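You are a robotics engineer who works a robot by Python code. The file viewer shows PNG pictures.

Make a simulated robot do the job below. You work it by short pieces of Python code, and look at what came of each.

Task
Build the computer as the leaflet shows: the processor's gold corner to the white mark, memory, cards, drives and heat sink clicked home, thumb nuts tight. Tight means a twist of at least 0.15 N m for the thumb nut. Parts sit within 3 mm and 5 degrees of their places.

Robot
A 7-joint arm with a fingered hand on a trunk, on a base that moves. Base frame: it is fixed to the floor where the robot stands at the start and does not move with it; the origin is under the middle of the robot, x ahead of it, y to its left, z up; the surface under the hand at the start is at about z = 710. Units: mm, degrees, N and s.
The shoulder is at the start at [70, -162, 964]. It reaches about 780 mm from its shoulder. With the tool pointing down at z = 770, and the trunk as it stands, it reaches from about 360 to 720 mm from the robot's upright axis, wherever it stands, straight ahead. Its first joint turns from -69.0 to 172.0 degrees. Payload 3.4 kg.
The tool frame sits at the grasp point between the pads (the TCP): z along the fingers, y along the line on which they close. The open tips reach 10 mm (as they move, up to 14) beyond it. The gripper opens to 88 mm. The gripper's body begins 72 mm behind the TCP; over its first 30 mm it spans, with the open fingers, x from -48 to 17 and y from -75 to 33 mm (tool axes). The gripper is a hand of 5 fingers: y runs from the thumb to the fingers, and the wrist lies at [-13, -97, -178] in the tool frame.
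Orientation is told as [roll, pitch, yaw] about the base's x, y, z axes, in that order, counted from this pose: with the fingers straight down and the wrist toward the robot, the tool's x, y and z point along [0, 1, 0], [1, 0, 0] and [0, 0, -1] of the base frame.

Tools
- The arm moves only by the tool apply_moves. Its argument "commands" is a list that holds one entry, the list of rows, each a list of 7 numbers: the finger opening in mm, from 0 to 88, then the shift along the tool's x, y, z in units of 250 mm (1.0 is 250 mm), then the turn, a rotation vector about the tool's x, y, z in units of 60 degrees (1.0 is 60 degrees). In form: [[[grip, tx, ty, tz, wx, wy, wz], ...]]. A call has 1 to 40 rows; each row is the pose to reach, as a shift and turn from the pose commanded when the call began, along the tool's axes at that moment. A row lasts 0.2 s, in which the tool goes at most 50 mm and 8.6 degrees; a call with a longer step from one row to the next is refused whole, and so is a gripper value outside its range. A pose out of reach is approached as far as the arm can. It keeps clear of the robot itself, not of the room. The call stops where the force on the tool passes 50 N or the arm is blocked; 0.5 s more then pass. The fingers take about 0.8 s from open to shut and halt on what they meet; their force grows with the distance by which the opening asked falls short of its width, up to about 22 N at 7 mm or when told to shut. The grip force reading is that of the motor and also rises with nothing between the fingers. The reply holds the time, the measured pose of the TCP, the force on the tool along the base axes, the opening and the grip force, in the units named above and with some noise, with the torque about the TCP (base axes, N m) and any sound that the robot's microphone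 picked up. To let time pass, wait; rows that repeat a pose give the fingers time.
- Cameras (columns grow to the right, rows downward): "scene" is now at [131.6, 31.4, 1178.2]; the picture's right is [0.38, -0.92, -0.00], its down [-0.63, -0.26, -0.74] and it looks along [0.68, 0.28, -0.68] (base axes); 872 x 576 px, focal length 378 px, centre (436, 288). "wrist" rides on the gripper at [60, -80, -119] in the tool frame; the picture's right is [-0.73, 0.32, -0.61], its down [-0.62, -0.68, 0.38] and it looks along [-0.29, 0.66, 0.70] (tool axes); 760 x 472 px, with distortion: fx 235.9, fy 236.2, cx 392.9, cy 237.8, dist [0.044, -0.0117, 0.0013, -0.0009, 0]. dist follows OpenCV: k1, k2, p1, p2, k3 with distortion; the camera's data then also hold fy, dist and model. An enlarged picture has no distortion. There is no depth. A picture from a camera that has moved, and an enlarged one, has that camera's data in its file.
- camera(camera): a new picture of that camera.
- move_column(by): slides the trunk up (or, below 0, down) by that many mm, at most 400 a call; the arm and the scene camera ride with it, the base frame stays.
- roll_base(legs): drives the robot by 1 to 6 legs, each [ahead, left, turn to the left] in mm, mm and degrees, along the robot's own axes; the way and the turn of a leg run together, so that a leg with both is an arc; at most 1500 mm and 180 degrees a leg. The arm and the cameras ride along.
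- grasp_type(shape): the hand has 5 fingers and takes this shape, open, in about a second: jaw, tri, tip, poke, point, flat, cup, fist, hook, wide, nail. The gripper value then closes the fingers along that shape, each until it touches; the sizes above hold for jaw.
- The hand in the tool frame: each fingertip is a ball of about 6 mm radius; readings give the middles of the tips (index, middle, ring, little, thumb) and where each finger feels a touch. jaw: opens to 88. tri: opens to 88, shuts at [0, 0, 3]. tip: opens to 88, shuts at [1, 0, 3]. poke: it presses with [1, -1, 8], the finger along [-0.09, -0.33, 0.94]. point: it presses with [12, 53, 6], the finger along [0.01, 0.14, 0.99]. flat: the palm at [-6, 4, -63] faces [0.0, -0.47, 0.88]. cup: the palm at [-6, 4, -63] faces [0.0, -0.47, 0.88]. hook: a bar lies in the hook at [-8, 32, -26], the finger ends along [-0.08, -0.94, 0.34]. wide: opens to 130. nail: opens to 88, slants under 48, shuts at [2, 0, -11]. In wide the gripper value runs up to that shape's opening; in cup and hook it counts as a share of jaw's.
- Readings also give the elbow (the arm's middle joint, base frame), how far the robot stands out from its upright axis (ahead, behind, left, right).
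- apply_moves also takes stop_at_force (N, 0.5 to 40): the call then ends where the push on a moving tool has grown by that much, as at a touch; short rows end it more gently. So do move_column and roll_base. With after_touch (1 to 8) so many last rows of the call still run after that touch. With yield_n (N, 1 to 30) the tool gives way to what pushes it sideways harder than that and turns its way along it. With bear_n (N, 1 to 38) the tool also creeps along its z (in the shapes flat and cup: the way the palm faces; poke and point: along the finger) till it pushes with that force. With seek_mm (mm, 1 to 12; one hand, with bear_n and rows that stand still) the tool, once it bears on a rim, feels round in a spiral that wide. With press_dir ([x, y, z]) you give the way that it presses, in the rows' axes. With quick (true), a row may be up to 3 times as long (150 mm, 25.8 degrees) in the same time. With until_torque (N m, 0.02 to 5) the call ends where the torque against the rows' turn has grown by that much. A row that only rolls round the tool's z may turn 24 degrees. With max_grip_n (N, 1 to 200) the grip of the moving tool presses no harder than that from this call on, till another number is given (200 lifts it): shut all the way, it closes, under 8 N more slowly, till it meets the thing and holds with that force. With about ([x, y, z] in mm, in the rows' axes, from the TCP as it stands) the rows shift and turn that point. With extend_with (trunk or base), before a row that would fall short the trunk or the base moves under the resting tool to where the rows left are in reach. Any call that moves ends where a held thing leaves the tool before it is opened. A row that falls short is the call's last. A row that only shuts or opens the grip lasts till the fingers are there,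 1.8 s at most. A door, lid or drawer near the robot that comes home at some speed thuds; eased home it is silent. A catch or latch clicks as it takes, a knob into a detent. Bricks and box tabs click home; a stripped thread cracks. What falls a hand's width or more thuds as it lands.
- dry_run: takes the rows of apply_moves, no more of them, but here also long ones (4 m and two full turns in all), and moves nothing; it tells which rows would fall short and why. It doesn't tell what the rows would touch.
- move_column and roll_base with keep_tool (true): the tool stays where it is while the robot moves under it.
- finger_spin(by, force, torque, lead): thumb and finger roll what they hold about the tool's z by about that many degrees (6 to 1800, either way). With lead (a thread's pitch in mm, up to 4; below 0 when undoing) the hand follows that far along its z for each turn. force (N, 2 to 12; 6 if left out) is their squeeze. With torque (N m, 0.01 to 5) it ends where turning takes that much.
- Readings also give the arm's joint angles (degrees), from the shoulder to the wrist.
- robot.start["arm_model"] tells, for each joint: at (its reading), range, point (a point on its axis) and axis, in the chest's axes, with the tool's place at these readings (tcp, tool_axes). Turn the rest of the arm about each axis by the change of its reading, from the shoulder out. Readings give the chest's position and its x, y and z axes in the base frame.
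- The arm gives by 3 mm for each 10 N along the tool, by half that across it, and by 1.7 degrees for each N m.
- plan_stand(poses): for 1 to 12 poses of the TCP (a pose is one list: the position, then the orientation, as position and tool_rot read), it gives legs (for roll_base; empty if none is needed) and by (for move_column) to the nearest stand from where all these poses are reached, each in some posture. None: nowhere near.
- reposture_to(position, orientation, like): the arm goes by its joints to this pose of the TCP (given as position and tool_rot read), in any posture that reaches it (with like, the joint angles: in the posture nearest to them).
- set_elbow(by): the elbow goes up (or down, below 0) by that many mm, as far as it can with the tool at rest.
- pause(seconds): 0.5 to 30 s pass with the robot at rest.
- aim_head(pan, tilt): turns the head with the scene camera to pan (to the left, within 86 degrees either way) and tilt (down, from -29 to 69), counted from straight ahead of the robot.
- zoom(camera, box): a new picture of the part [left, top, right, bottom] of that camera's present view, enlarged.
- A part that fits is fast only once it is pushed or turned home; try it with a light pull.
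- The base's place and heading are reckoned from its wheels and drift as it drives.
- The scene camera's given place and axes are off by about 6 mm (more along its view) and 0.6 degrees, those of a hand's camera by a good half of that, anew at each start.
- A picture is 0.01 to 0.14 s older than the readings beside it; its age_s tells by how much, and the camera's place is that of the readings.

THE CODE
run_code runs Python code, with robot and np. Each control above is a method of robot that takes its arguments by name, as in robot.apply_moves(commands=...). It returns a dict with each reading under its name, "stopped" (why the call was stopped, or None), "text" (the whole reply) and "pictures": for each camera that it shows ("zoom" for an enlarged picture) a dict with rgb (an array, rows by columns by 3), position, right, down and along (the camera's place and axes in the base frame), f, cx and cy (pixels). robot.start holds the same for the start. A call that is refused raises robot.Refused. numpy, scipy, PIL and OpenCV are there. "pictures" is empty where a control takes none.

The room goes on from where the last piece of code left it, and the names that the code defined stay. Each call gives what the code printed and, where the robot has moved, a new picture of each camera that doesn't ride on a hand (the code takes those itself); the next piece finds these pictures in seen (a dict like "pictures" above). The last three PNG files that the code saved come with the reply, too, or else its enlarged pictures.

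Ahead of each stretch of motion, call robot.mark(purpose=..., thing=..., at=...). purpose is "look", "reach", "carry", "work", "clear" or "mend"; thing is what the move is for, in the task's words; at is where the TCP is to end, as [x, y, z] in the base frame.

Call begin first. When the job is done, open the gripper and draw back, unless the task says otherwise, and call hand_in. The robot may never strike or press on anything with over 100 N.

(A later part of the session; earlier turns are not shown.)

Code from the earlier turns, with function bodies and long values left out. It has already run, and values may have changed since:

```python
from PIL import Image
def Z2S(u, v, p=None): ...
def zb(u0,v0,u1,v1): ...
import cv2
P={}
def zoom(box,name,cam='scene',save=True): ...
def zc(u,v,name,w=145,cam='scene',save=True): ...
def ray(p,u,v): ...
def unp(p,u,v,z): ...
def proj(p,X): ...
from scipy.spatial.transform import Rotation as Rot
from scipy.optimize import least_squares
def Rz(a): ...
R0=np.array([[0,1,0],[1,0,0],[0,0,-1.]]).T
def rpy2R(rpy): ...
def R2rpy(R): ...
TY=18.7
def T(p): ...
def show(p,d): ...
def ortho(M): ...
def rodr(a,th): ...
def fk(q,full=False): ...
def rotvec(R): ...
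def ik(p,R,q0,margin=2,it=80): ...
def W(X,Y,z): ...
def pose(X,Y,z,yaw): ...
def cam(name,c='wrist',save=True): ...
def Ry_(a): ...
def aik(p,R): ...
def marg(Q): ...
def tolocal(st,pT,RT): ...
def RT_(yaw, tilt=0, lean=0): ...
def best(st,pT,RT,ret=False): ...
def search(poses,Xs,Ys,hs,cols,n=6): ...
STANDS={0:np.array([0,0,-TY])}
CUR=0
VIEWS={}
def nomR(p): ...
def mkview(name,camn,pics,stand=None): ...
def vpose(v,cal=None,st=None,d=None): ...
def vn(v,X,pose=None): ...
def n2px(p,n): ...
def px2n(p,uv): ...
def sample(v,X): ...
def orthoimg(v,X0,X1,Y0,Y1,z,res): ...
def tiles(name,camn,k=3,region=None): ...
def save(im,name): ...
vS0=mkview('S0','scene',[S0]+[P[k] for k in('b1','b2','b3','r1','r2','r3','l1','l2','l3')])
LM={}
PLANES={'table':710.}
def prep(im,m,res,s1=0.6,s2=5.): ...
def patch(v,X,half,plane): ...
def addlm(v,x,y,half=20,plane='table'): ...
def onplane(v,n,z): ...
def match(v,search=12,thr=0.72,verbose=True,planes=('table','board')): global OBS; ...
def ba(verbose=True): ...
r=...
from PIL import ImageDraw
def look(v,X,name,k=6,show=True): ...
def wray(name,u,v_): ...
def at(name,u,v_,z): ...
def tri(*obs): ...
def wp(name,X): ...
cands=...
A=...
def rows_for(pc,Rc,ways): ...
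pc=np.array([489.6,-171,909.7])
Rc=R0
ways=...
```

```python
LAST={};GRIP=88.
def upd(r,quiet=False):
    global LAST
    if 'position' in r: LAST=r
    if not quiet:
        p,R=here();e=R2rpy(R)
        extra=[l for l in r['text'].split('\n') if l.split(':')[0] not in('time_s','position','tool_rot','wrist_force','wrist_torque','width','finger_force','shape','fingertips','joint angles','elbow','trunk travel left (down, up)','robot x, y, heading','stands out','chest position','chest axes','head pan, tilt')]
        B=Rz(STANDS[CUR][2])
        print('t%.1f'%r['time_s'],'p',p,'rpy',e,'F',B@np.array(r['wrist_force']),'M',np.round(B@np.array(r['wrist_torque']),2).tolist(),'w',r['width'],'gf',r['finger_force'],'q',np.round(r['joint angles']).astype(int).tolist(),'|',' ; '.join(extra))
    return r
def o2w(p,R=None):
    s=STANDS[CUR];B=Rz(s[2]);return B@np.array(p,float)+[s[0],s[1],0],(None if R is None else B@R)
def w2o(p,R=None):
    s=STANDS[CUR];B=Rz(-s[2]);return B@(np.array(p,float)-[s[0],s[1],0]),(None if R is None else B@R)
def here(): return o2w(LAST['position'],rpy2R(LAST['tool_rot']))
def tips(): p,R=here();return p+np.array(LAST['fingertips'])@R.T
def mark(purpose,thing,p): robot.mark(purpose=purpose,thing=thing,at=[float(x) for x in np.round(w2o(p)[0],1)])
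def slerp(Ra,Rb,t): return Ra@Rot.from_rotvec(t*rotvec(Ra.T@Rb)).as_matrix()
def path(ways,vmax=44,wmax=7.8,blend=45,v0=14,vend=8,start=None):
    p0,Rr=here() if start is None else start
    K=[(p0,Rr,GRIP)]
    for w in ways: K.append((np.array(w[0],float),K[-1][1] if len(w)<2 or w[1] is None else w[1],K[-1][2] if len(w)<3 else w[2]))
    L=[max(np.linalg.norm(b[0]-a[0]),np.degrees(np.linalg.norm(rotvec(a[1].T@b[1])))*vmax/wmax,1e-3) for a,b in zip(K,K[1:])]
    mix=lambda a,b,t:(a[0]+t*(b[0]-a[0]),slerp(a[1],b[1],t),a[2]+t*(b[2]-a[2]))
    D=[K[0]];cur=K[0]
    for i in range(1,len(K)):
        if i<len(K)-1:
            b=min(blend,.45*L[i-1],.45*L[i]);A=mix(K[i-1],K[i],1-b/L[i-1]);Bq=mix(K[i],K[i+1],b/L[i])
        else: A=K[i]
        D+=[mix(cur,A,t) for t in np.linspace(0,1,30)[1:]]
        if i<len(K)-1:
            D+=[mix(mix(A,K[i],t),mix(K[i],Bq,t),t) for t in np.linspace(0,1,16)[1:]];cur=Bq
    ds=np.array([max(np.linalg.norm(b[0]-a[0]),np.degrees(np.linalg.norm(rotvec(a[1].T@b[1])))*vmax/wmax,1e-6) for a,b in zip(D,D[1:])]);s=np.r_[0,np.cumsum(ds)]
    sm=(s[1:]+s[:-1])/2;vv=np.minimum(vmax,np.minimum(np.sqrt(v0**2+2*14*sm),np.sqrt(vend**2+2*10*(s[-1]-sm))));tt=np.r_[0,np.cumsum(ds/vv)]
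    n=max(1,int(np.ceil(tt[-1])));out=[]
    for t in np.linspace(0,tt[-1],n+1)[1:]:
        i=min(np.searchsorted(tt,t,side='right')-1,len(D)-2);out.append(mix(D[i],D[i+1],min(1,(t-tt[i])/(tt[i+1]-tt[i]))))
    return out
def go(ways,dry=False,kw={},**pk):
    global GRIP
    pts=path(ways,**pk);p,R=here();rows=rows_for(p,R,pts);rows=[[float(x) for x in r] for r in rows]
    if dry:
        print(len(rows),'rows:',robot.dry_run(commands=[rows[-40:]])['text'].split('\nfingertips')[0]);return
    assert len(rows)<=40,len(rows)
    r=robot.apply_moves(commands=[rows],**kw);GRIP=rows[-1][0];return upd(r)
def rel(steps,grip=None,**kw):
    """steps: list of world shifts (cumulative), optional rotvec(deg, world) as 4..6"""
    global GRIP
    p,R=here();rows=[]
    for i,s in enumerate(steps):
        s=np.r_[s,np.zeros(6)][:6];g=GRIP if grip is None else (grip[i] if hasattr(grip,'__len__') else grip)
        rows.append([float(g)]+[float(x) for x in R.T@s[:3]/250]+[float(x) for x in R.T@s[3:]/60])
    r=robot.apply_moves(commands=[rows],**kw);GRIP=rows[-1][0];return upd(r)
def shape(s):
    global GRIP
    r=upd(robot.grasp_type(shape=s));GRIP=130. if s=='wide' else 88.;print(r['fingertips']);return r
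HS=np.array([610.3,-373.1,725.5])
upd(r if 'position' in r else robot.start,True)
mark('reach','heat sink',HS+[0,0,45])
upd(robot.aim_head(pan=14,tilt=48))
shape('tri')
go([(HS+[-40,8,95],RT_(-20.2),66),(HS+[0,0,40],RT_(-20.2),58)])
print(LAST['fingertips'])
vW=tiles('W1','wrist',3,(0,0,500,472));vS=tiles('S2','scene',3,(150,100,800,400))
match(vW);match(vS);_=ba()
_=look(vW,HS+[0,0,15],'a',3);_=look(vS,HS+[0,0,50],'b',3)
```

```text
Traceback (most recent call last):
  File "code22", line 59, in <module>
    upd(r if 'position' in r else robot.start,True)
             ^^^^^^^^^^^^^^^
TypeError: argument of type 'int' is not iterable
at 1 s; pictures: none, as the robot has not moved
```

```python
mark('reach','heat sink',HS+[0,0,40])
upd(robot.aim_head(pan=14,tilt=48))
shape('tri')
go([(HS+[-40,8,95],RT_(-20.2),66),(HS+[0,0,40],RT_(-20.2),58)])
print(LAST['fingertips'])
vW=tiles('W1','wrist',3,(0,0,500,472));vS=tiles('S2','scene',3,(150,100,800,400))
match(vW);match(vS);_=ba()
_=look(vW,HS+[0,0,15],'a',3);_=look(vS,HS+[0,0,50],'b',4)
```

```text
t2.5 p [ 408.6 -319.   909.7] rpy [  0.1   0.1 -18.7] F [0.  0.1 0.4] M [0.0, 0.0, -0.02] w 87.5 gf 0.1 q [114, 56, -94, 118, 77, -81, 64] | 
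t3.4 p [ 408.6 -319.   909.7] rpy [  0.1   0.1 -18.7] F [-0.4 -0.1  0.1] M [0.02, 0.03, -0.02] w 86.4 gf 0.1 q [114, 56, -94, 118, 77, -81, 64] | 
[[7.4, 48.6, 1.9], [-6.8, 50.1, 3.0], [-20.8, -6.1, -42.0], [-30.9, -8.0, -46.9], [-0.2, -50.0, 1.5]]
t6.3 p [ 607.7 -373.   767.1] rpy [ -0.2   0.1 -20. ] F [-0.3 -0.1  0.1] M [0.01, -0.01, 0.02] w 59.1 gf 0.1 q [96, 26, -107, 57, 78, -51, 42] | joints allow a turn about the tool's z of: [50.0, -40.0]
[[7.7, 35.8, 4.7], [-7.1, 34.9, 2.9], [-20.7, -6.0, -46.2], [-30.2, -6.8, -52.2], [0.1, -34.7, 2.9]]
W1 matched 4 ('median', array([-0.4, -1.9]), 'sd', array([0.2, 0.3]))
S2 matched 27 ('median', array([ 0.1, -0.1]), 'sd', array([0.1, 0.1]))
scene [-3.82, -3.67, -0.82, 0.1, -0.1, 0.28] sd [1.64, 1.01, 1.33, 0.09, 0.1, 0.12]
wrist [0.79, -1.62, -6.83, -0.24, 0.07, 0.01] sd [1.94, 1.15, 1.4, 0.12, 0.09, 0.13]
{'table': (np.float64(709.6), [1.83])} {}
  S1 25 med 0.1 d [-0.04, -0.11, 0.12, 0.01, -0.04, 0.02]
  W0 16 med 0.3 d [0.15, 0.01, -0.07, -0.01, 0.02, -0.04]
  W1 4 med 0.2 d [-0.14, -0.03, 0.02, -0.01, -0.01, 0.04]
  S2 27 med 0.1 d [-0.01, 0.08, -0.06, 0.0, 0.01, 0.0]
at 6 s; pictures: scene, a.png, b.png
```

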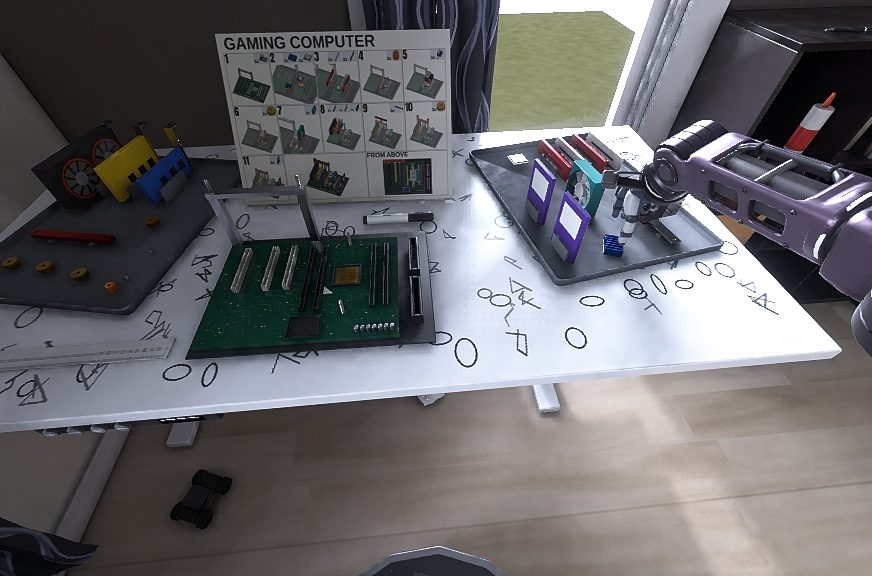

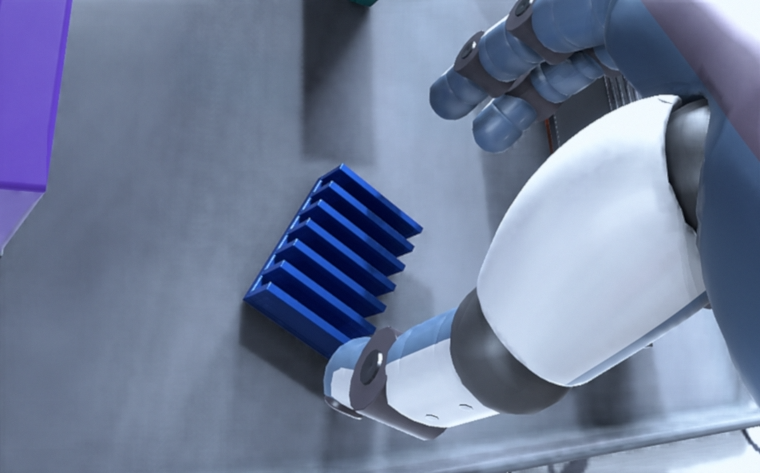

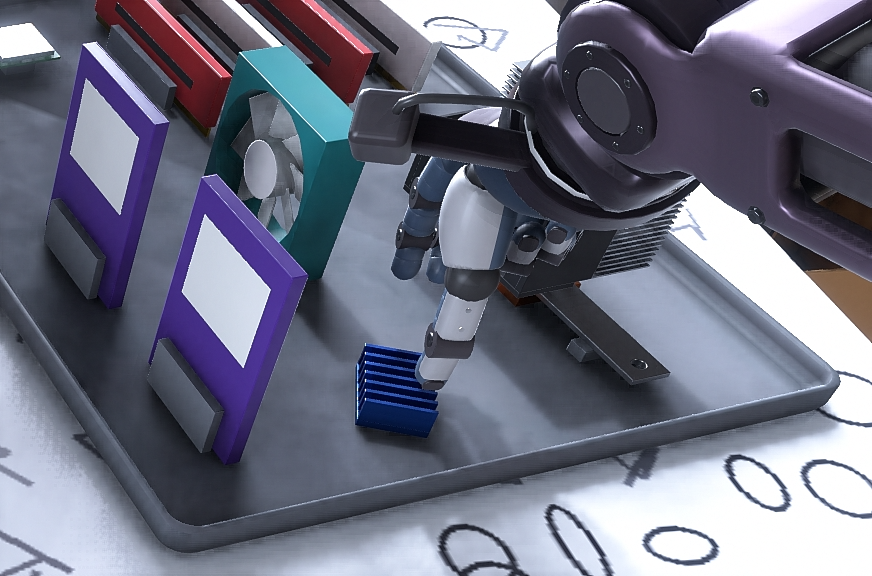

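```python
FL=tri(('r2',583,383),('wh',380,87),('a',342,163.5));FR=tri(('r2',699,414),('wh',478,178),('a',423,229));NL=tri(('r2',578,472),('wh',297,185),('a',267,285));BNL=tri(('r2',560,510),('wh',265,219),('a',243,298))
print(FL,FR,NL,BNL)
zt=np.mean([FL[2],FR[2],NL[2]])
a,b,c=at('a',342,163.5,zt),at('a',423,229,zt),at('a',267,285,zt);print(zt,a,b,c,(b+c)/2,np.degrees(np.arctan2(*(a-c)[1::-1])),np.linalg.norm(a-c),np.linalg.norm(a-b))
print(tips(),vpose(vW)[0])
r=robot.dry_run(commands=[[[58.,0,0,0,0,0,0]]]);print(r['text']);p,R=w2o(*here());print(p+np.array(LAST['fingertips'])@R.T)
```

```text
[ 632.2 -366.2  729.6    0.3] [ 621.1 -394.   729.7    0.2] [ 596.4 -352.   729.1    0.3] [ 595.8 -352.3  714.6    0.4]
729.4642233671672 [ 632.4 -366.1  729.5] [ 621.2 -394.   729.5] [ 596.3 -351.6  729.5] [ 608.8 -372.8  729.5] -21.85727721062515 38.853981789489 30.086918322866083
[[ 643.9 -378.   762.3]
 [ 638.  -391.6  764.2]
 [ 595.1 -390.3  813.4]
 [ 591.1 -398.9  819.4]
 [ 575.1 -361.1  764.3]] [ 551.8 -286.7  892.2]
every row is in reach
fingertips at the last pose, as now bent (base frame): [[732.0, -151.0, 763.0], [731.0, -165.0, 764.0], [690.0, -178.0, 813.0], [689.0, -187.0, 819.0], [661.0, -156.0, 763.0]]
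[[ 731.2 -151.6  762.3]
 [ 729.9 -166.4  764.2]
 [ 688.8 -178.9  813.4]
 [ 687.8 -188.4  819.4]
 [ 660.5 -157.6  764.3]]
at 6 s; pictures: scene
```

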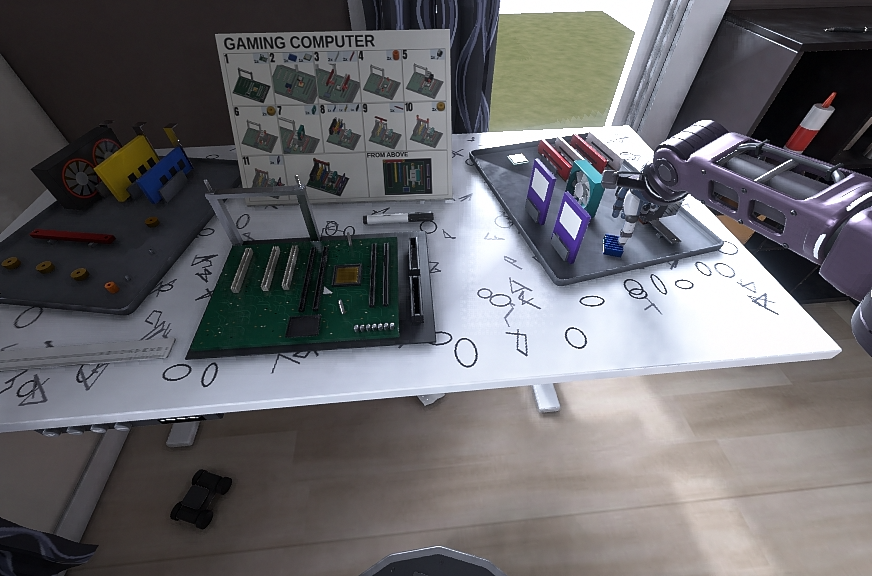

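```python
HS=np.array([608.8,-372.8,728.8])
mark('reach','heat sink',HS)
go([(HS,RT_(-21.9),52)])
rel([[0,0,0]],grip=0)
print(LAST['fingertips']);print(tips());print(LAST['text'][-400:])
vW=tiles('W2','wrist',3,(100,200,353,358));_=look(vW,HS,'a',4)
```

```text
t7.4 p [ 611.2 -372.2  728.9] rpy [  0.1  -0.4 -21.9] F [ 0.1  0.4 -0.2] M [-0.05, -0.02, 0.0] w 52.3 gf 0.0 q [91, 25, -107, 56, 74, -48, 46] | joints allow a turn about the tool's z of: [50.0, -40.0]
t8.5 p [ 611.3 -372.4  729.3] rpy [  0.1  -0.4 -21.9] F [-0.5  0.1 -0.2] M [0.01, -0.03, 0.0] w 34.2 gf 22.0 q [91, 25, -107, 56, 74, -48, 46] | mean force: [0.15, 0.1, -0.19] ; touch: [[6.7, 19.2, 2.7], [-6.9, 19.3, 2.8], -, -, [-0.4, -21.3, 1.9]] ; joints allow a turn about the tool's z of: [50.0, -40.0]
[[6.3, 21.8, 3.0], [-7.1, 20.8, 2.9], [-20.8, -6.3, -47.7], [-30.2, -5.9, -52.4], [0.4, -25.2, 1.9]]
[[ 633.9 -374.7  726.5]
 [ 627.9 -386.8  726.5]
 [ 597.3 -389.3  776.9]
 [ 594.1 -398.2  781.6]
 [ 588.  -362.7  727.2]]
 [91.4, 24.6, -107.3, 55.8, 74.1, -47.5, 46.0]
elbow: [361.3, -265.5, 960.2]
joints allow a turn about the tool's z of: [50.0, -40.0]
trunk travel left (down, up): [-450.0, 490.0]
robot x, y, heading: [3.0, -5.1, 0.0]
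stands out: [750.0, 261.0, 261.0, 338.0]
chest position: [0.9, -1.8, 962.5]
chest axes: [[1.0, 0.0, -0.0013], [0.0, 1.0, 0.0014], [0.0013, -0.0014, 1.0]]
head pan, tilt: [14.0, 48.1]
at 8 s; pictures: scene, a.png
```

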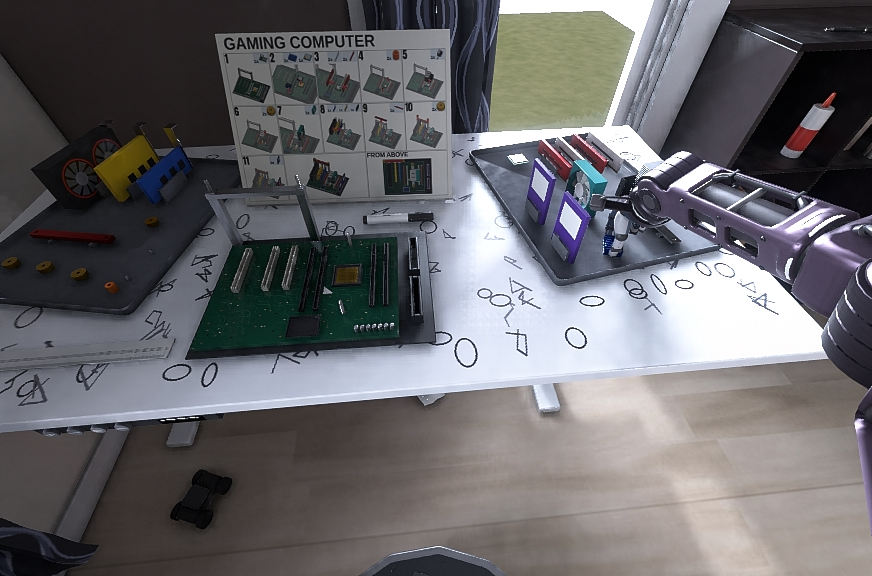

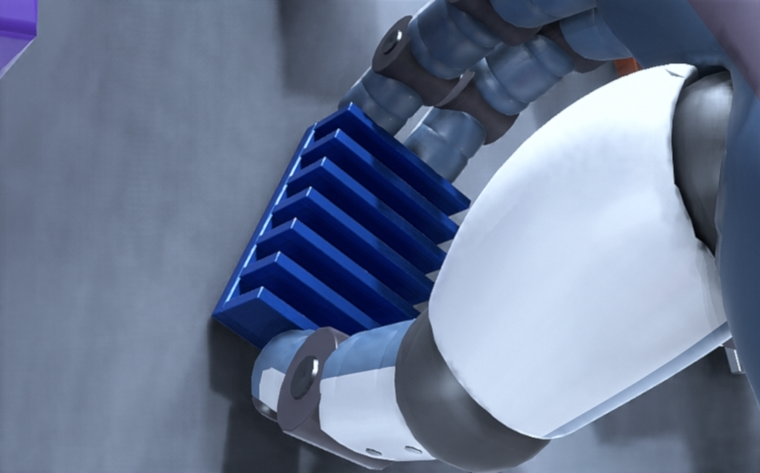

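```python
vG=vW
mark('carry','heat sink',[479,148,735])
go([([609,-372,772],RT_(-21.9)),([500,-340,800],RT_(0)),([479,120,795],RT_(86)),([479,148,752],RT_(90))])
print(LAST['fingertips'])
vW=tiles('W3','wrist',3,(0,0,500,472));vS=tiles('S3','scene',3,(150,170,700,400))
match(vW);match(vS);_=ba()
_=look(vW,[479,148,735],'a',4);_=look(vS,[479,148,745],'b',6);save(vW['pics'][0]['rgb'],'c')
```

```text
t13.1 p [480.  149.3 751.7] rpy [ 0.1  0.2 89.7] F [-0.3  0.2  0.1] M [0.02, 0.03, 0.01] w 29.5 gf 22.3 q [87, -18, -91, 56, 111, -58, -41] | touch: [[7.8, 19.1, 3.9], [-6.9, 18.9, 3.2], -, -, [0.1, -20.9, 3.5]] ; joints allow a turn about the tool's z of: [80.0, -10.0]
[[8.7, 22.4, 4.0], [-7.1, 20.8, 2.9], [-20.9, -4.7, -55.0], [-30.4, -5.0, -59.2], [-0.1, -24.7, 2.9]]
W3 matched 4 ('median', array([-3.5, -2.3]), 'sd', array([0. , 0.1]))
S3 matched 13 ('median', array([0.1, 0.1]), 'sd', array([0.1, 0.1]))
scene [-1.87, -4.09, -2.11, 0.08, -0.07, 0.27] sd [0.67, 0.68, 1.02, 0.08, 0.1, 0.11]
wrist [3.17, -0.65, -7.23, -0.26, 0.07, -0.02] sd [0.74, 0.75, 1.02, 0.1, 0.08, 0.12]
{'table': (np.float64(710.96), [1.55])} {}
  W1 4 med 0.2 d [-0.13, -0.01, 0.03, -0.01, -0.02, 0.04]
  S2 27 med 0.1 d [0.02, 0.07, -0.01, 0.0, 0.0, 0.0]
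  W3 4 med 0.2 d [0.05, 0.02, 0.01, 0.0, 0.01, 0.0]
  S3 13 med 0.1 d [-0.05, 0.02, -0.09, -0.0, 0.01, -0.01]
at 13 s; pictures: scene, a.png, b.png, c.png
```

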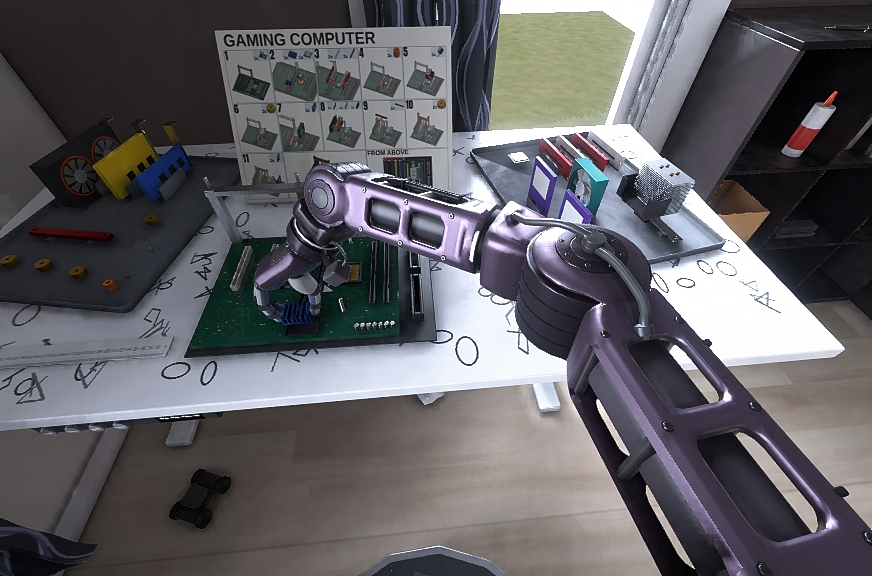

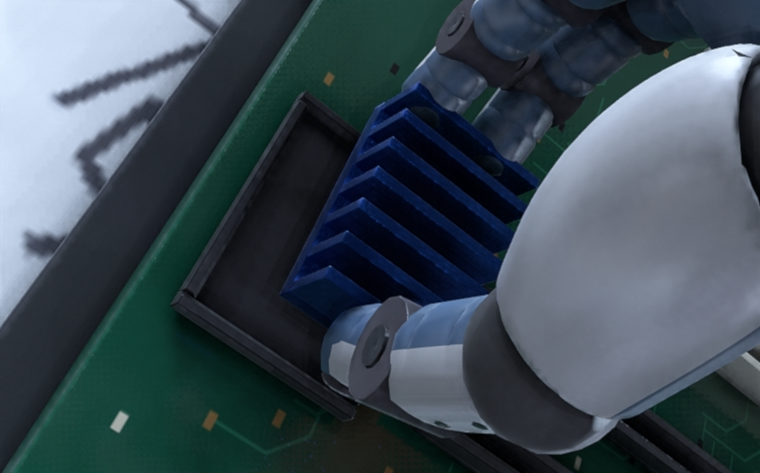

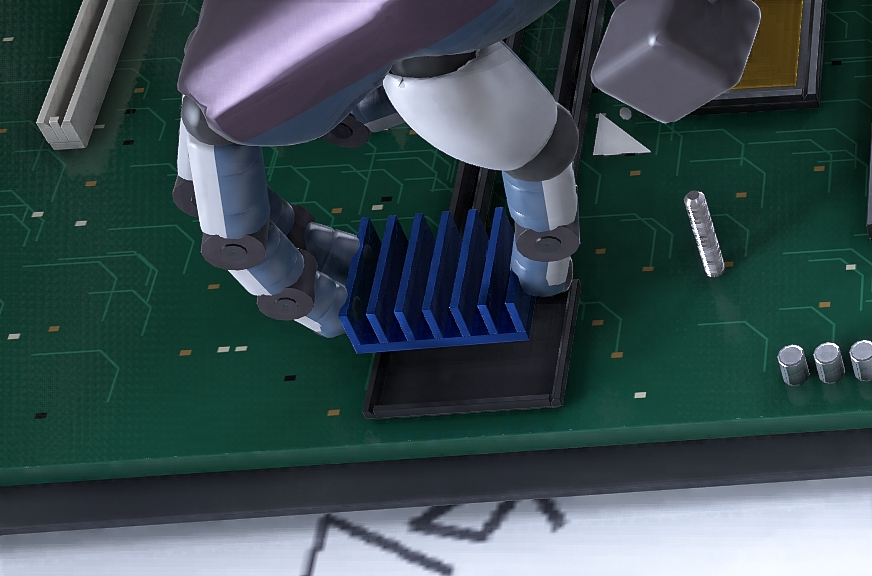

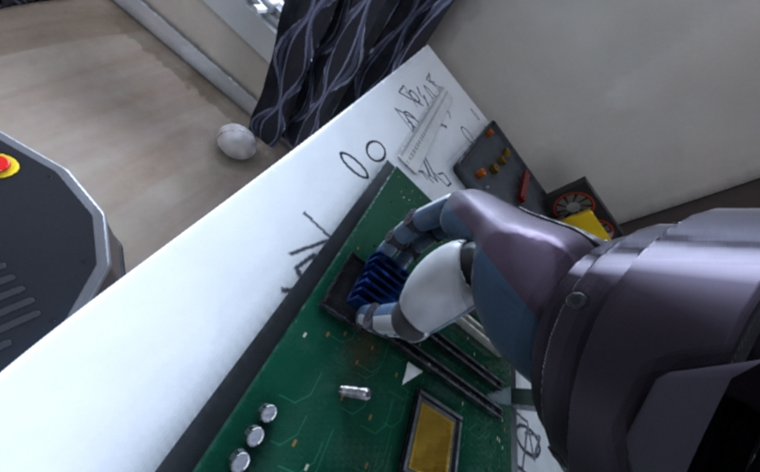

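```python
PLANES['board']=722.
def addboard(v,X0,X1,Y0,Y1,mind=12,half=5.):
    res=.15;im,m=orthoimg(v,X0,X1,Y0,Y1,PLANES['board'],res);f=im.astype(float)+1
    gm=((f[...,1]>1.45*f[...,0])&(f[...,1]>1.05*f[...,2])&m).astype(np.uint8)
    free=cv2.morphologyEx(gm,cv2.MORPH_CLOSE,np.ones((19,19),np.uint8));n=int((half+1.5)/res)*2+1
    free=cv2.erode(free,np.ones((n,n),np.uint8),borderValue=0)
    c=cv2.goodFeaturesToTrack(prep(im,m,res,.3,2.).astype(np.float32),80,0.05,mind/res,mask=free,blockSize=21)
    k=0
    for u,w in c[:,0]:
        x,y=X1-res*(w+.5),Y1-res*(u+.5)
        if all(np.hypot(L['X'][0]-x,L['X'][1]-y)>mind*.8 for L in LM.values() if L['plane']=='board'):
            k+=addlm(v,x,y,half,'board') is not None
    return k
print(addboard(vS0,445,670,0,305))
for n in ('S1','S2','S3','W3'): match(VIEWS[n],search=5,planes=('board',),thr=.7)
_=ba()
for n in ('S1','S2','S3','W3'): match(VIEWS[n],search=3,planes=('board',),thr=.7)
_=ba('all')
hs={'NRb':tri(('a',280,294),('b',529,340)),'NLt':tri(('a',421,84),('b',339,315)),'FLt':tri(('a',540,181),('b',366,217)),'NRt':tri(('a',331,265),('b',507,305))}
so={'NL':tri(('a',304,91),('b',363,412),('s1a',264,359)),'NR':tri(('a',171,305),('b',562,401),('s1a',481,305))}
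print(hs,so)
```

```text
70
S1 matched 63 ('median', array([0.6, 0.5]), 'sd', array([0.1, 0.1]))
S2 matched 68 ('median', array([0. , 0.2]), 'sd', array([0.1, 0.1]))
S3 matched 42 ('median', array([0.1, 0.2]), 'sd', array([0.1, 0.1]))
W3 matched 19 ('median', array([-0.9,  0.2]), 'sd', array([1.6, 1.6]))
scene [-1.8, -3.97, -2.28, 0.09, -0.08, 0.29] sd [0.57, 0.63, 0.87, 0.07, 0.09, 0.1]
wrist [3.22, -0.36, -7.12, -0.24, 0.08, 0.03] sd [0.65, 0.69, 0.92, 0.09, 0.07, 0.1]
{'table': (np.float64(710.83), [1.31]), 'board': (np.float64(726.89), [1.3])} {}
  W1 4 med 0.2 d [-0.11, -0.02, 0.01, -0.02, -0.01, 0.04]
  S2 95 med 0.1 d [0.03, 0.06, 0.0, 0.01, 0.01, 0.0]
  W3 23 med 0.2 d [0.03, 0.06, 0.06, 0.03, 0.01, 0.02]
  S3 55 med 0.1 d [-0.06, 0.03, -0.09, 0.0, 0.01, -0.01]
S1 matched 64 ('median', array([-0.,  0.]), 'sd', array([0. , 0.1]))
S2 matched 67 ('median', array([-0., -0.]), 'sd', array([0., 0.]))
S3 matched 42 ('median', array([-0., -0.]), 'sd', array([0., 0.]))
W3 matched 19 ('median', array([0., 0.]), 'sd', array([0., 0.]))
scene [-1.8, -3.98, -2.27, 0.09, -0.07, 0.29] sd [0.57, 0.63, 0.87, 0.07, 0.09, 0.1]
wrist [3.21, -0.37, -7.12, -0.24, 0.08, 0.02] sd [0.65, 0.69, 0.92, 0.09, 0.07, 0.1]
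{'table': (np.float64(710.84), [1.31]), 'board': (np.float64(726.89), [1.3])} {}
  S0 94 med 0.1 d [-0.03, 0.07, -0.17, -0.0, 0.02, -0.02]
  S1 89 med 0.1 d [0.06, -0.18, 0.25, 0.0, -0.04, 0.03]
  S2 94 med 0.1 d [0.04, 0.06, 0.0, 0.01, 0.01, 0.0]
  S3 55 med 0.1 d [-0.07, 0.03, -0.08, 0.0, 0.01, -0.01]
  W0 16 med 0.3 d [0.13, -0.05, -0.13, -0.04, 0.01, -0.06]
  W1 4 med 0.2 d [-0.11, -0.01, 0.01, -0.02, -0.01, 0.04]
  W3 23 med 0.1 d [0.02, 0.06, 0.06, 0.03, 0.0, 0.02]
{'NRb': array([465.9, 126.3, 740.6,   0.1]), 'NLt': array([466.4, 166.2, 754.2,   0. ]), 'FLt': array([494.7, 164.8, 755.7,   0.1]), 'NRt': array([466.1, 128.3, 754.2,   0.3])} {'NL': array([454.5, 165. , 732.6,   0.4]), 'NR': array([454. , 119.3, 731.7,   0.4])}
at 13 s; pictures: none, as the robot has not moved
```

```python
def RV(r): return Rot.from_rotvec(np.radians(r)).as_matrix()
def fitpose(obs,c0,R0_=np.eye(3),dims=None,dsig=None,psig=(20,20,20,10,10,10),verbose=True):
    """obs: (pic,u,v,model pt or func(dims))"""
    d0=np.array(dims if dims is not None else [],float);ds=np.array(dsig if dsig is not None else [1e-3]*len(d0),float)
    rs=[wray(*o[:3]) for o in obs]
    def res(x):
        R=RV(x[3:6])@R0_;out=[]
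        for o,(C,d) in zip(obs,rs):
            m=o[3](x[6:]) if callable(o[3]) else np.array(o[3],float);y=c0+x[:3]+R@m-C
            out+=list((y-d*(y@d))/(0.1+4e-4*(y@d)))
        return np.r_[out,x[:6]/psig,(x[6:]-d0)/ds]
    s=least_squares(res,np.r_[np.zeros(6),d0],loss='soft_l1');x=s.x
    sd=np.sqrt(np.diag(np.linalg.inv(s.jac.T@s.jac)))
    if verbose: print('c',c0+x[:3],'rot',np.round(x[3:6],2).tolist(),'dims',x[6:],'sd',np.round(sd,2).tolist(),'res',np.round(np.linalg.norm(s.fun[:3*len(obs)].reshape(-1,3),axis=1),1))
    return c0+x[:3],RV(x[3:6])@R0_,x[6:]
def boxedges(lo,hi):
    E=[]
    for a in range(3):
        b,c=[i for i in range(3) if i!=a]
        for i in (lo,hi):
            for j in (lo,hi):
                p=np.zeros(3);p[b]=i[b];p[c]=j[c];q=p.copy();p[a]=lo[a];q[a]=hi[a];E.append((p,q))
    return E
def overlay(name,items,out=None,gain=1.,scale=1,crop=None):
    im=np.clip(255*(P[name]['rgb']/255.)**(1/gain),0,255).astype(np.uint8);o=np.zeros(2)
    if crop: im=im[crop[1]:crop[3],crop[0]:crop[2]];o=np.array(crop[:2])
    im=np.ascontiguousarray(cv2.resize(im,None,fx=scale,fy=scale,interpolation=cv2.INTER_CUBIC))
    cols=[(255,255,0),(255,0,255),(0,255,255),(255,80,80),(80,255,80)]
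    for k,(c,R,E) in enumerate(items):
        for p,q in E:
            a,b=[(wp(name,c+R@np.array(x,float))-o)*scale-.5 for x in (p,q)]
            if np.isfinite(a).all() and np.isfinite(b).all(): cv2.line(im,tuple(int(x) for x in a*16),tuple(int(x) for x in b*16),cols[k%5],1,cv2.LINE_AA,4)
    save(im,out or name+'_o')
def K(sx,sy,sz): return lambda d:np.array([sx*d[0]/2,sy*d[1]/2,sz*d[2]])
cS,RS,dS=fitpose([('a',304,91,K(-1,1,0)),('b',363,412,K(-1,1,0)),('s1a',264,359,K(-1,1,0)),('a',171,305,K(-1,-1,0)),('b',562,401,K(-1,-1,0)),('s1a',481,305,K(-1,-1,0)),('s1a',250,228,K(1,1,0)),('s1a',459,173,K(1,-1,0)),('b',581,280,K(1,-1,0)),('a',353,420,K(1,-1,0))],np.array([472,142,732.]),dims=[36,46,5],dsig=[3,3,.01],psig=(20,20,20,.01,.01,3))
cP,RP,dP=fitpose([('a',280,294,K(-1,-1,0)),('b',529,340,K(-1,-1,0)),('b',357,353,K(-1,1,0)),('a',421,84,K(-1,1,1)),('b',339,315,K(-1,1,1)),('a',540,181,K(1,1,1)),('b',362,217,K(1,1,1))],np.array([480,146,740.]),dims=[30,39,15],dsig=[.5,1,.5])
it=[(cS,RS,boxedges([-dS[0]/2,-dS[1]/2,-5],[dS[0]/2,dS[1]/2,0])),(cP,RP,boxedges([-dP[0]/2,-dP[1]/2,0],[dP[0]/2,dP[1]/2,dP[2]]))]
overlay('a',it,gain=1.7,scale=2,crop=(150,60,580,440));overlay('b',it,gain=1.7,scale=3,crop=(310,190,610,430))
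```

```text
c [472.4 142.2 731.8] rot [0.0, -0.0, -0.51] dims [36.2 45.8  5. ] sd [0.24, 0.22, 0.42, 0.01, 0.01, 0.23, 0.25, 0.26, 0.01] res [0.4 0.8 2.4 3.1 0.9 0.9 0.4 1.  0.6 1.9]
c [481.  146.6 739.6] rot [0.28, 0.98, 0.43] dims [29.7 39.3 14.5] sd [0.29, 0.38, 0.56, 1.29, 1.28, 0.88, 0.38, 0.34, 0.41] res [0.5 1.  0.7 0.7 0.2 0.3 0.4]
at 13 s; pictures: a_o.png, b_o.png
```

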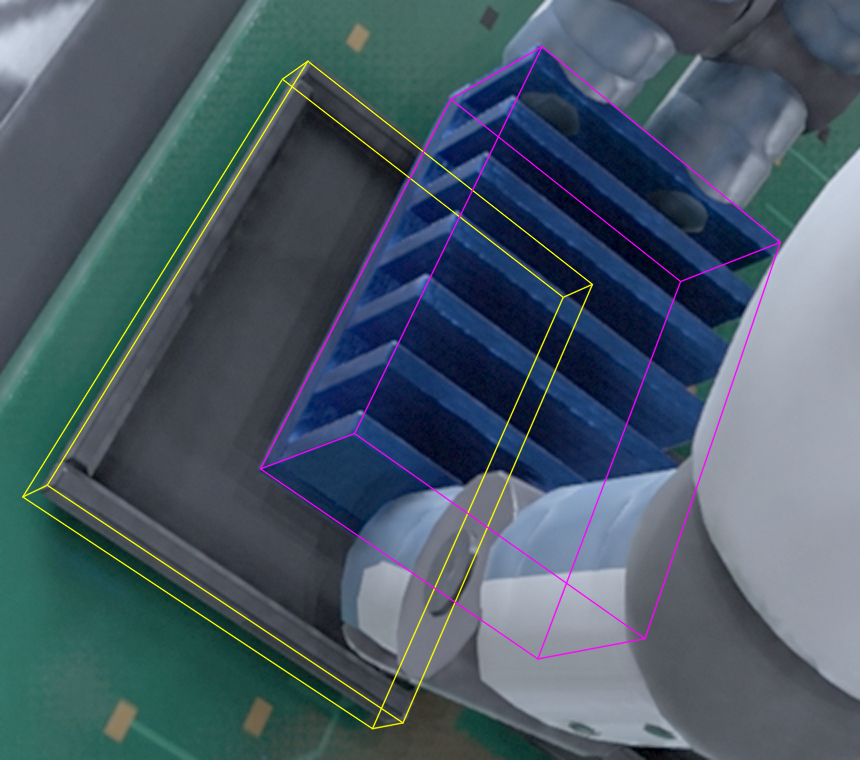

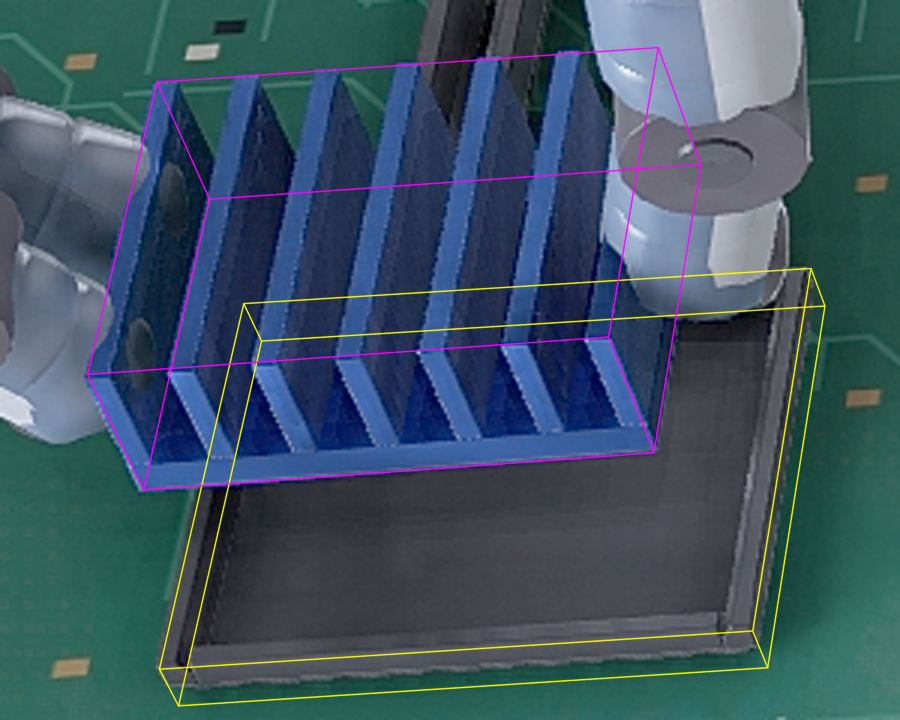

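```python
p0,Rr=here();tgt=p0+[473.0-481.0,142.3-146.6,0];print(tgt)
mark('carry','heat sink',tgt+[0,0,-12])
rel([[-4,-2.2,-2,0,0,-.2],[-8,-4.3,-5,0,0,-.4],[-8,-4.3,-5.5,0,0,-.4]])
e=tgt-here()[0];print(e)
rel([[e[0],e[1],-2*i] for i in range(1,7)],stop_at_force=4)
print('bottom z',739.6+here()[0][2]-p0[2])
```

```text
[472.  145.  751.7]
t13.8 p [472.7 144.2 746.6] rpy [ 0.2  0.1 89.3] F [ 0.8  0.2 -0.8] M [0.0, 0.03, -0.04] w 29.5 gf 21.7 q [86, -16, -92, 61, 109, -56, -38] | touch: [[7.6, 19.1, 3.6], [-6.9, 19.3, 2.8], -, -, [0.2, -21.1, 1.8]] ; joints allow a turn about the tool's z of: [90.0, -10.0]
[-0.7  0.8  5.1]
t15.3 p [471.6 146.2 742.2] rpy [ 0.2  0.  89.3] F [ 1.8  1.6 -0.1] M [0.04, 0.01, -0.05] w 29.4 gf 22.0 q [86, -16, -92, 61, 109, -56, -38] | touch: [[8.2, 18.8, 3.8], [-6.2, 18.7, 3.2], -, -, [-0.6, -21.1, 3.4]] ; joints allow a turn about the tool's z of: [90.0, -10.0] ; heard: snap ; stopped in row 5: the force on the tool changed by as much as was asked; the commanded pose now lies on the row's line, as far along as the tool got
bottom z 730.1000000000001
at 15 s; pictures: scene
```

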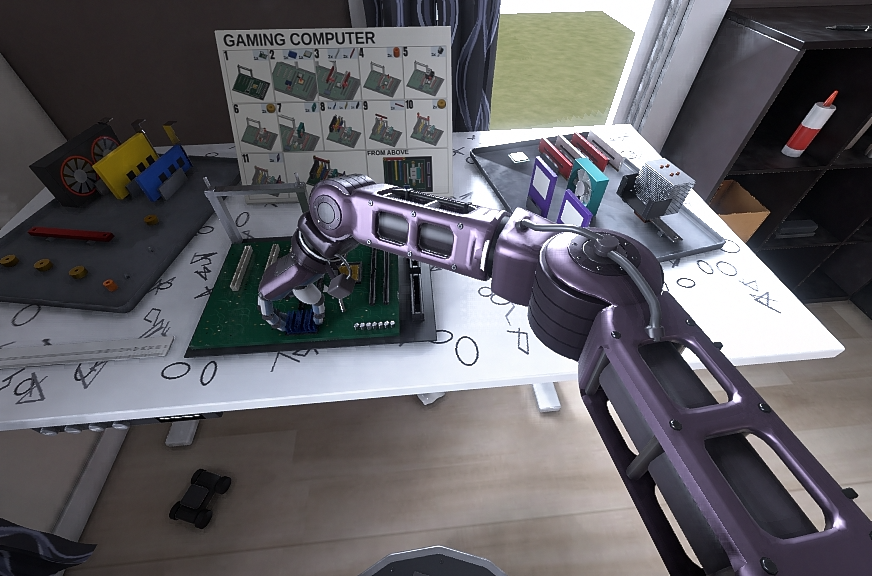

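```python
def view(name,camn):
    return mkview(name,camn,[robot.camera(camera=camn)['pictures'][camn]])
vW=view('W4','wrist');vS=view('S4','scene')
_=look(vW,[473,142,735],'a',4);_=look(vS,[473,142,735],'b',7)
overlay('a',[],'a',gain=1.6);overlay('b',[],'b',gain=1.6)
mark('work','heat sink',here()[0])
rel([[0,0,1],[0,0,2],[0,0,3]],stop_at_force=3)
```

```text
t16.6 p [471.9 146.2 742.5] rpy [ 0.2  0.  89.4] F [ 0.5  2.1 -3. ] M [0.05, -0.01, 0.05] w 29.1 gf 22.1 q [86, -16, -92, 61, 109, -56, -38] | touch: [[8.0, 18.7, 4.1], [-7.3, 18.4, 3.2], -, -, [0.1, -21.1, 2.7]] ; joints allow a turn about the tool's z of: [90.0, -10.0] ; stopped in row 3: the force on the tool changed by as much as was asked; the commanded pose now lies on the row's line, as far along as the tool got
at 17 s; pictures: scene, a.png, b.png
```

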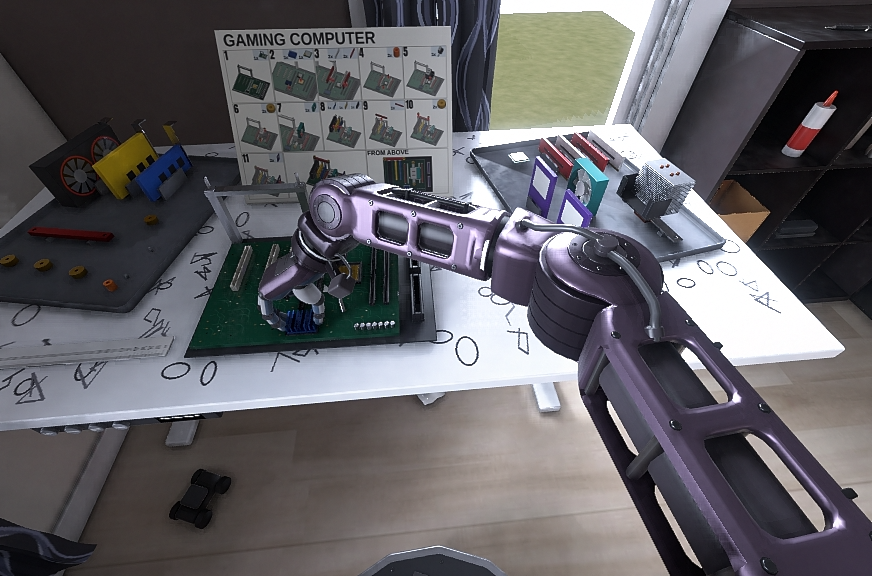

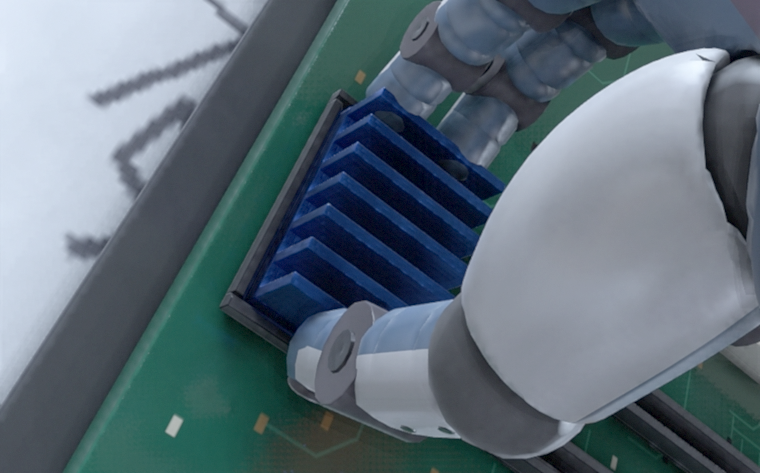

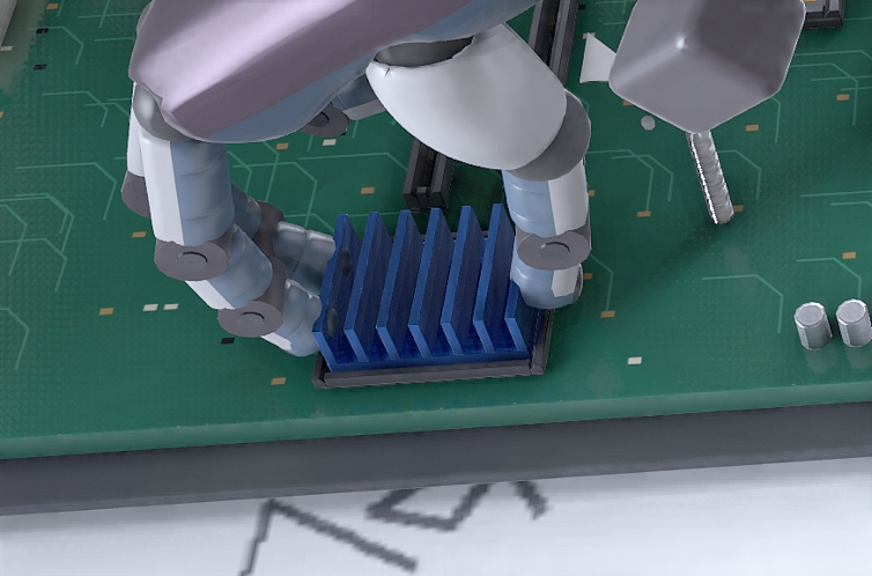

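```python
mark('clear','heat sink',[490,30,800])
rel([[0,0,-0.5]],grip=50)
p0,_=here()
go([(p0+[0,0,35],RT_(90),54),([490,30,800],RT_(65),54)])
vW=tiles('W5','wrist',4,(0,0,570,472));vS=tiles('S5','scene',4,(180,180,480,400))
for v in (vW,vS): match(v,search=5)
_=ba()
save(vW['pics'][0]['rgb'],'c');_=look(vW,[565,80,730],'a',4);_=look(vS,[565,80,730],'b',6)
```

```text
t17.9 p [471.3 146.2 742.1] rpy [ 0.2  0.1 89.3] F [0.  0.6 0.6] M [0.01, 0.01, 0.01] w 52.0 gf 0.0 q [86, -16, -92, 61, 109, -56, -38] | joints allow a turn about the tool's z of: [90.0, -10.0]
t19.8 p [490.1  28.5 800.2] rpy [ 0.1 -0.2 65. ] F [-0.5 -0.8  1.1] M [-0.0, -0.03, 0.0] w 55.4 gf 0.0 q [97, 6, -96, 85, 102, -49, -6] | joints allow a turn about the tool's z of: [100.0, -50.0]
W5 matched 47 ('median', array([ 1. , -1.4]), 'sd', array([0.2, 0.2]))
S5 matched 80 ('median', array([-0. ,  0.2]), 'sd', array([0.1, 0. ]))
scene [-1.36, -4.33, -2.4, 0.1, -0.15, 0.16] sd [0.51, 0.61, 0.83, 0.06, 0.08, 0.09]
wrist [3.14, -1.36, -7.54, -0.14, 0.04, -0.05] sd [0.6, 0.6, 0.87, 0.08, 0.06, 0.09]
{'table': (np.float64(711.72), [1.23]), 'board': (np.float64(727.73), [1.22])} {}
  W3 23 med 0.2 d [0.29, 0.48, -0.05, 0.0, -0.0, -0.02]
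  S3 55 med 0.1 d [-0.08, 0.02, -0.06, -0.0, 0.0, -0.01]
  W5 47 med 0.2 d [-0.41, -0.5, 0.04, 0.03, -0.04, 0.09]
  S5 80 med 0.1 d [0.08, 0.01, -0.04, 0.0, -0.0, 0.0]
at 20 s; pictures: scene, c.png, a.png, b.png
```

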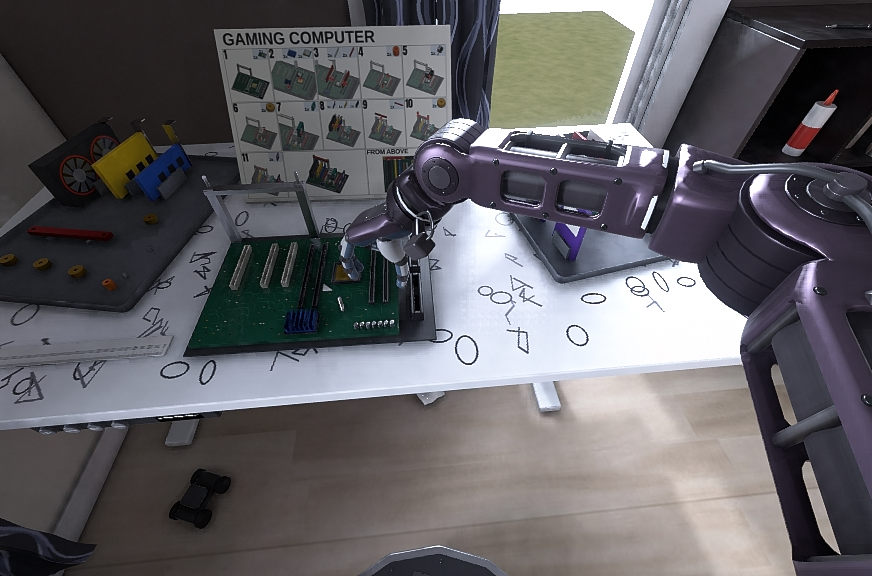

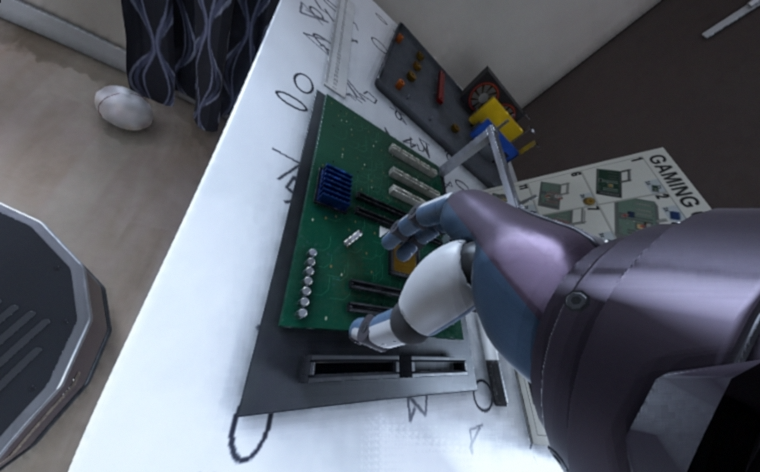

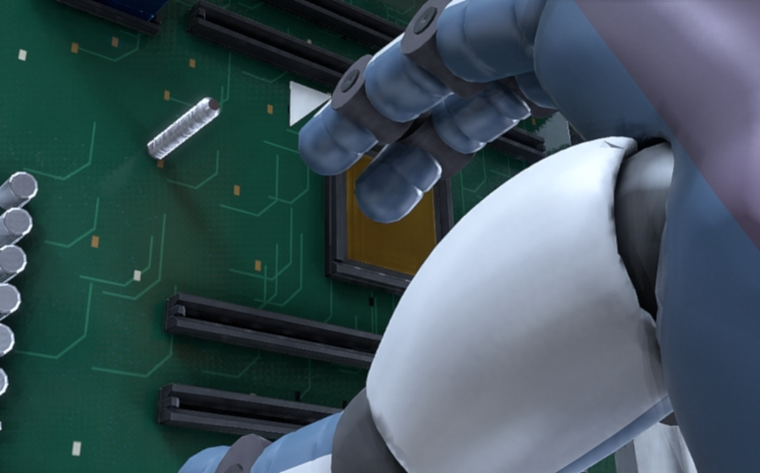

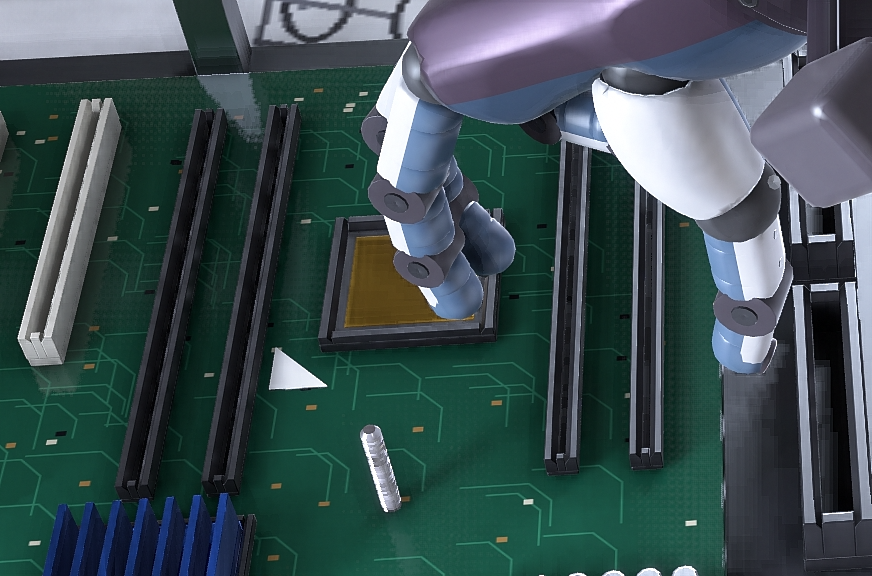

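```python
P['W5a']=P['a'];P['S5b']=P['b']
def sheet(items,out,half=36,scale=4,cols=3,gain=1.8,ov=None):
    """items: (pic, world pt or (u,v))"""
    n=2*half*scale;rows=(len(items)+cols-1)//cols;S=Image.new('RGB',(cols*(n+4),rows*(n+4)))
    for k,(nm,x) in enumerate(items):
        uv=wp(nm,x) if len(x)==3 else np.array(x);u0,v0=int(round(uv[0]/5)*5-half),int(round(uv[1]/5)*5-half)
        im=Image.fromarray(np.clip(255*(P[nm]['rgb']/255.)**(1/gain),0,255).astype(np.uint8)).crop((u0,v0,u0+2*half,v0+2*half)).resize((n,n),Image.BICUBIC)
        a=np.array(im)
        for j,(c,R,E) in enumerate(ov or []):
            for p,q in E:
                s,t=[(wp(nm,c+R@np.array(y,float))-[u0,v0])*scale-.5 for y in (p,q)]
                if np.isfinite(s).all() and np.isfinite(t).all() and max(np.abs(s).max(),np.abs(t).max())<3e4: cv2.line(a,tuple(int(y) for y in s*16),tuple(int(y) for y in t*16),[(255,255,0),(255,0,255),(0,255,255)][j%3],1,cv2.LINE_AA,4)
        im=Image.fromarray(a);d=ImageDraw.Draw(im);st=10 if half<=50 else 20
        for u in range((u0//st+1)*st,u0+2*half,st): d.line([((u-u0)*scale,0),((u-u0)*scale,5)],fill='red');d.text(((u-u0)*scale-8,6),str(u),fill='yellow')
        for w in range((v0//st+1)*st,v0+2*half,st): d.line([(0,(w-v0)*scale),(5,(w-v0)*scale)],fill='red');d.text((7,(w-v0)*scale-5),str(w),fill='yellow')
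        d.text((n-50,n-14),nm,fill='cyan');S.paste(im,((k%cols)*(n+4),(k//cols)*(n+4)))
    S.save(out+'.png')
_=look(vW,[495,35,730],'W5c',7,False);_=look(vW,[495,135,730],'W5d',7,False);_=look(vW,[540,70,730],'W5e',7,False);_=look(vW,[530,-35,730],'W5f',3,False)
save(np.clip(255*(P['W5c']['rgb']/255.)**(1/1.8),0,255).astype(np.uint8),'a')
sheet([('b1',(510,485)),('b1',(593,490)),('b1',(560,128)),('b1',(183,470)),('b1',(450,345)),('b1',(470,240))],'b')
overlay('W5f',[],'c',gain=1.6)
```

```text
at 20 s; pictures: a.png, b.png, c.png
```

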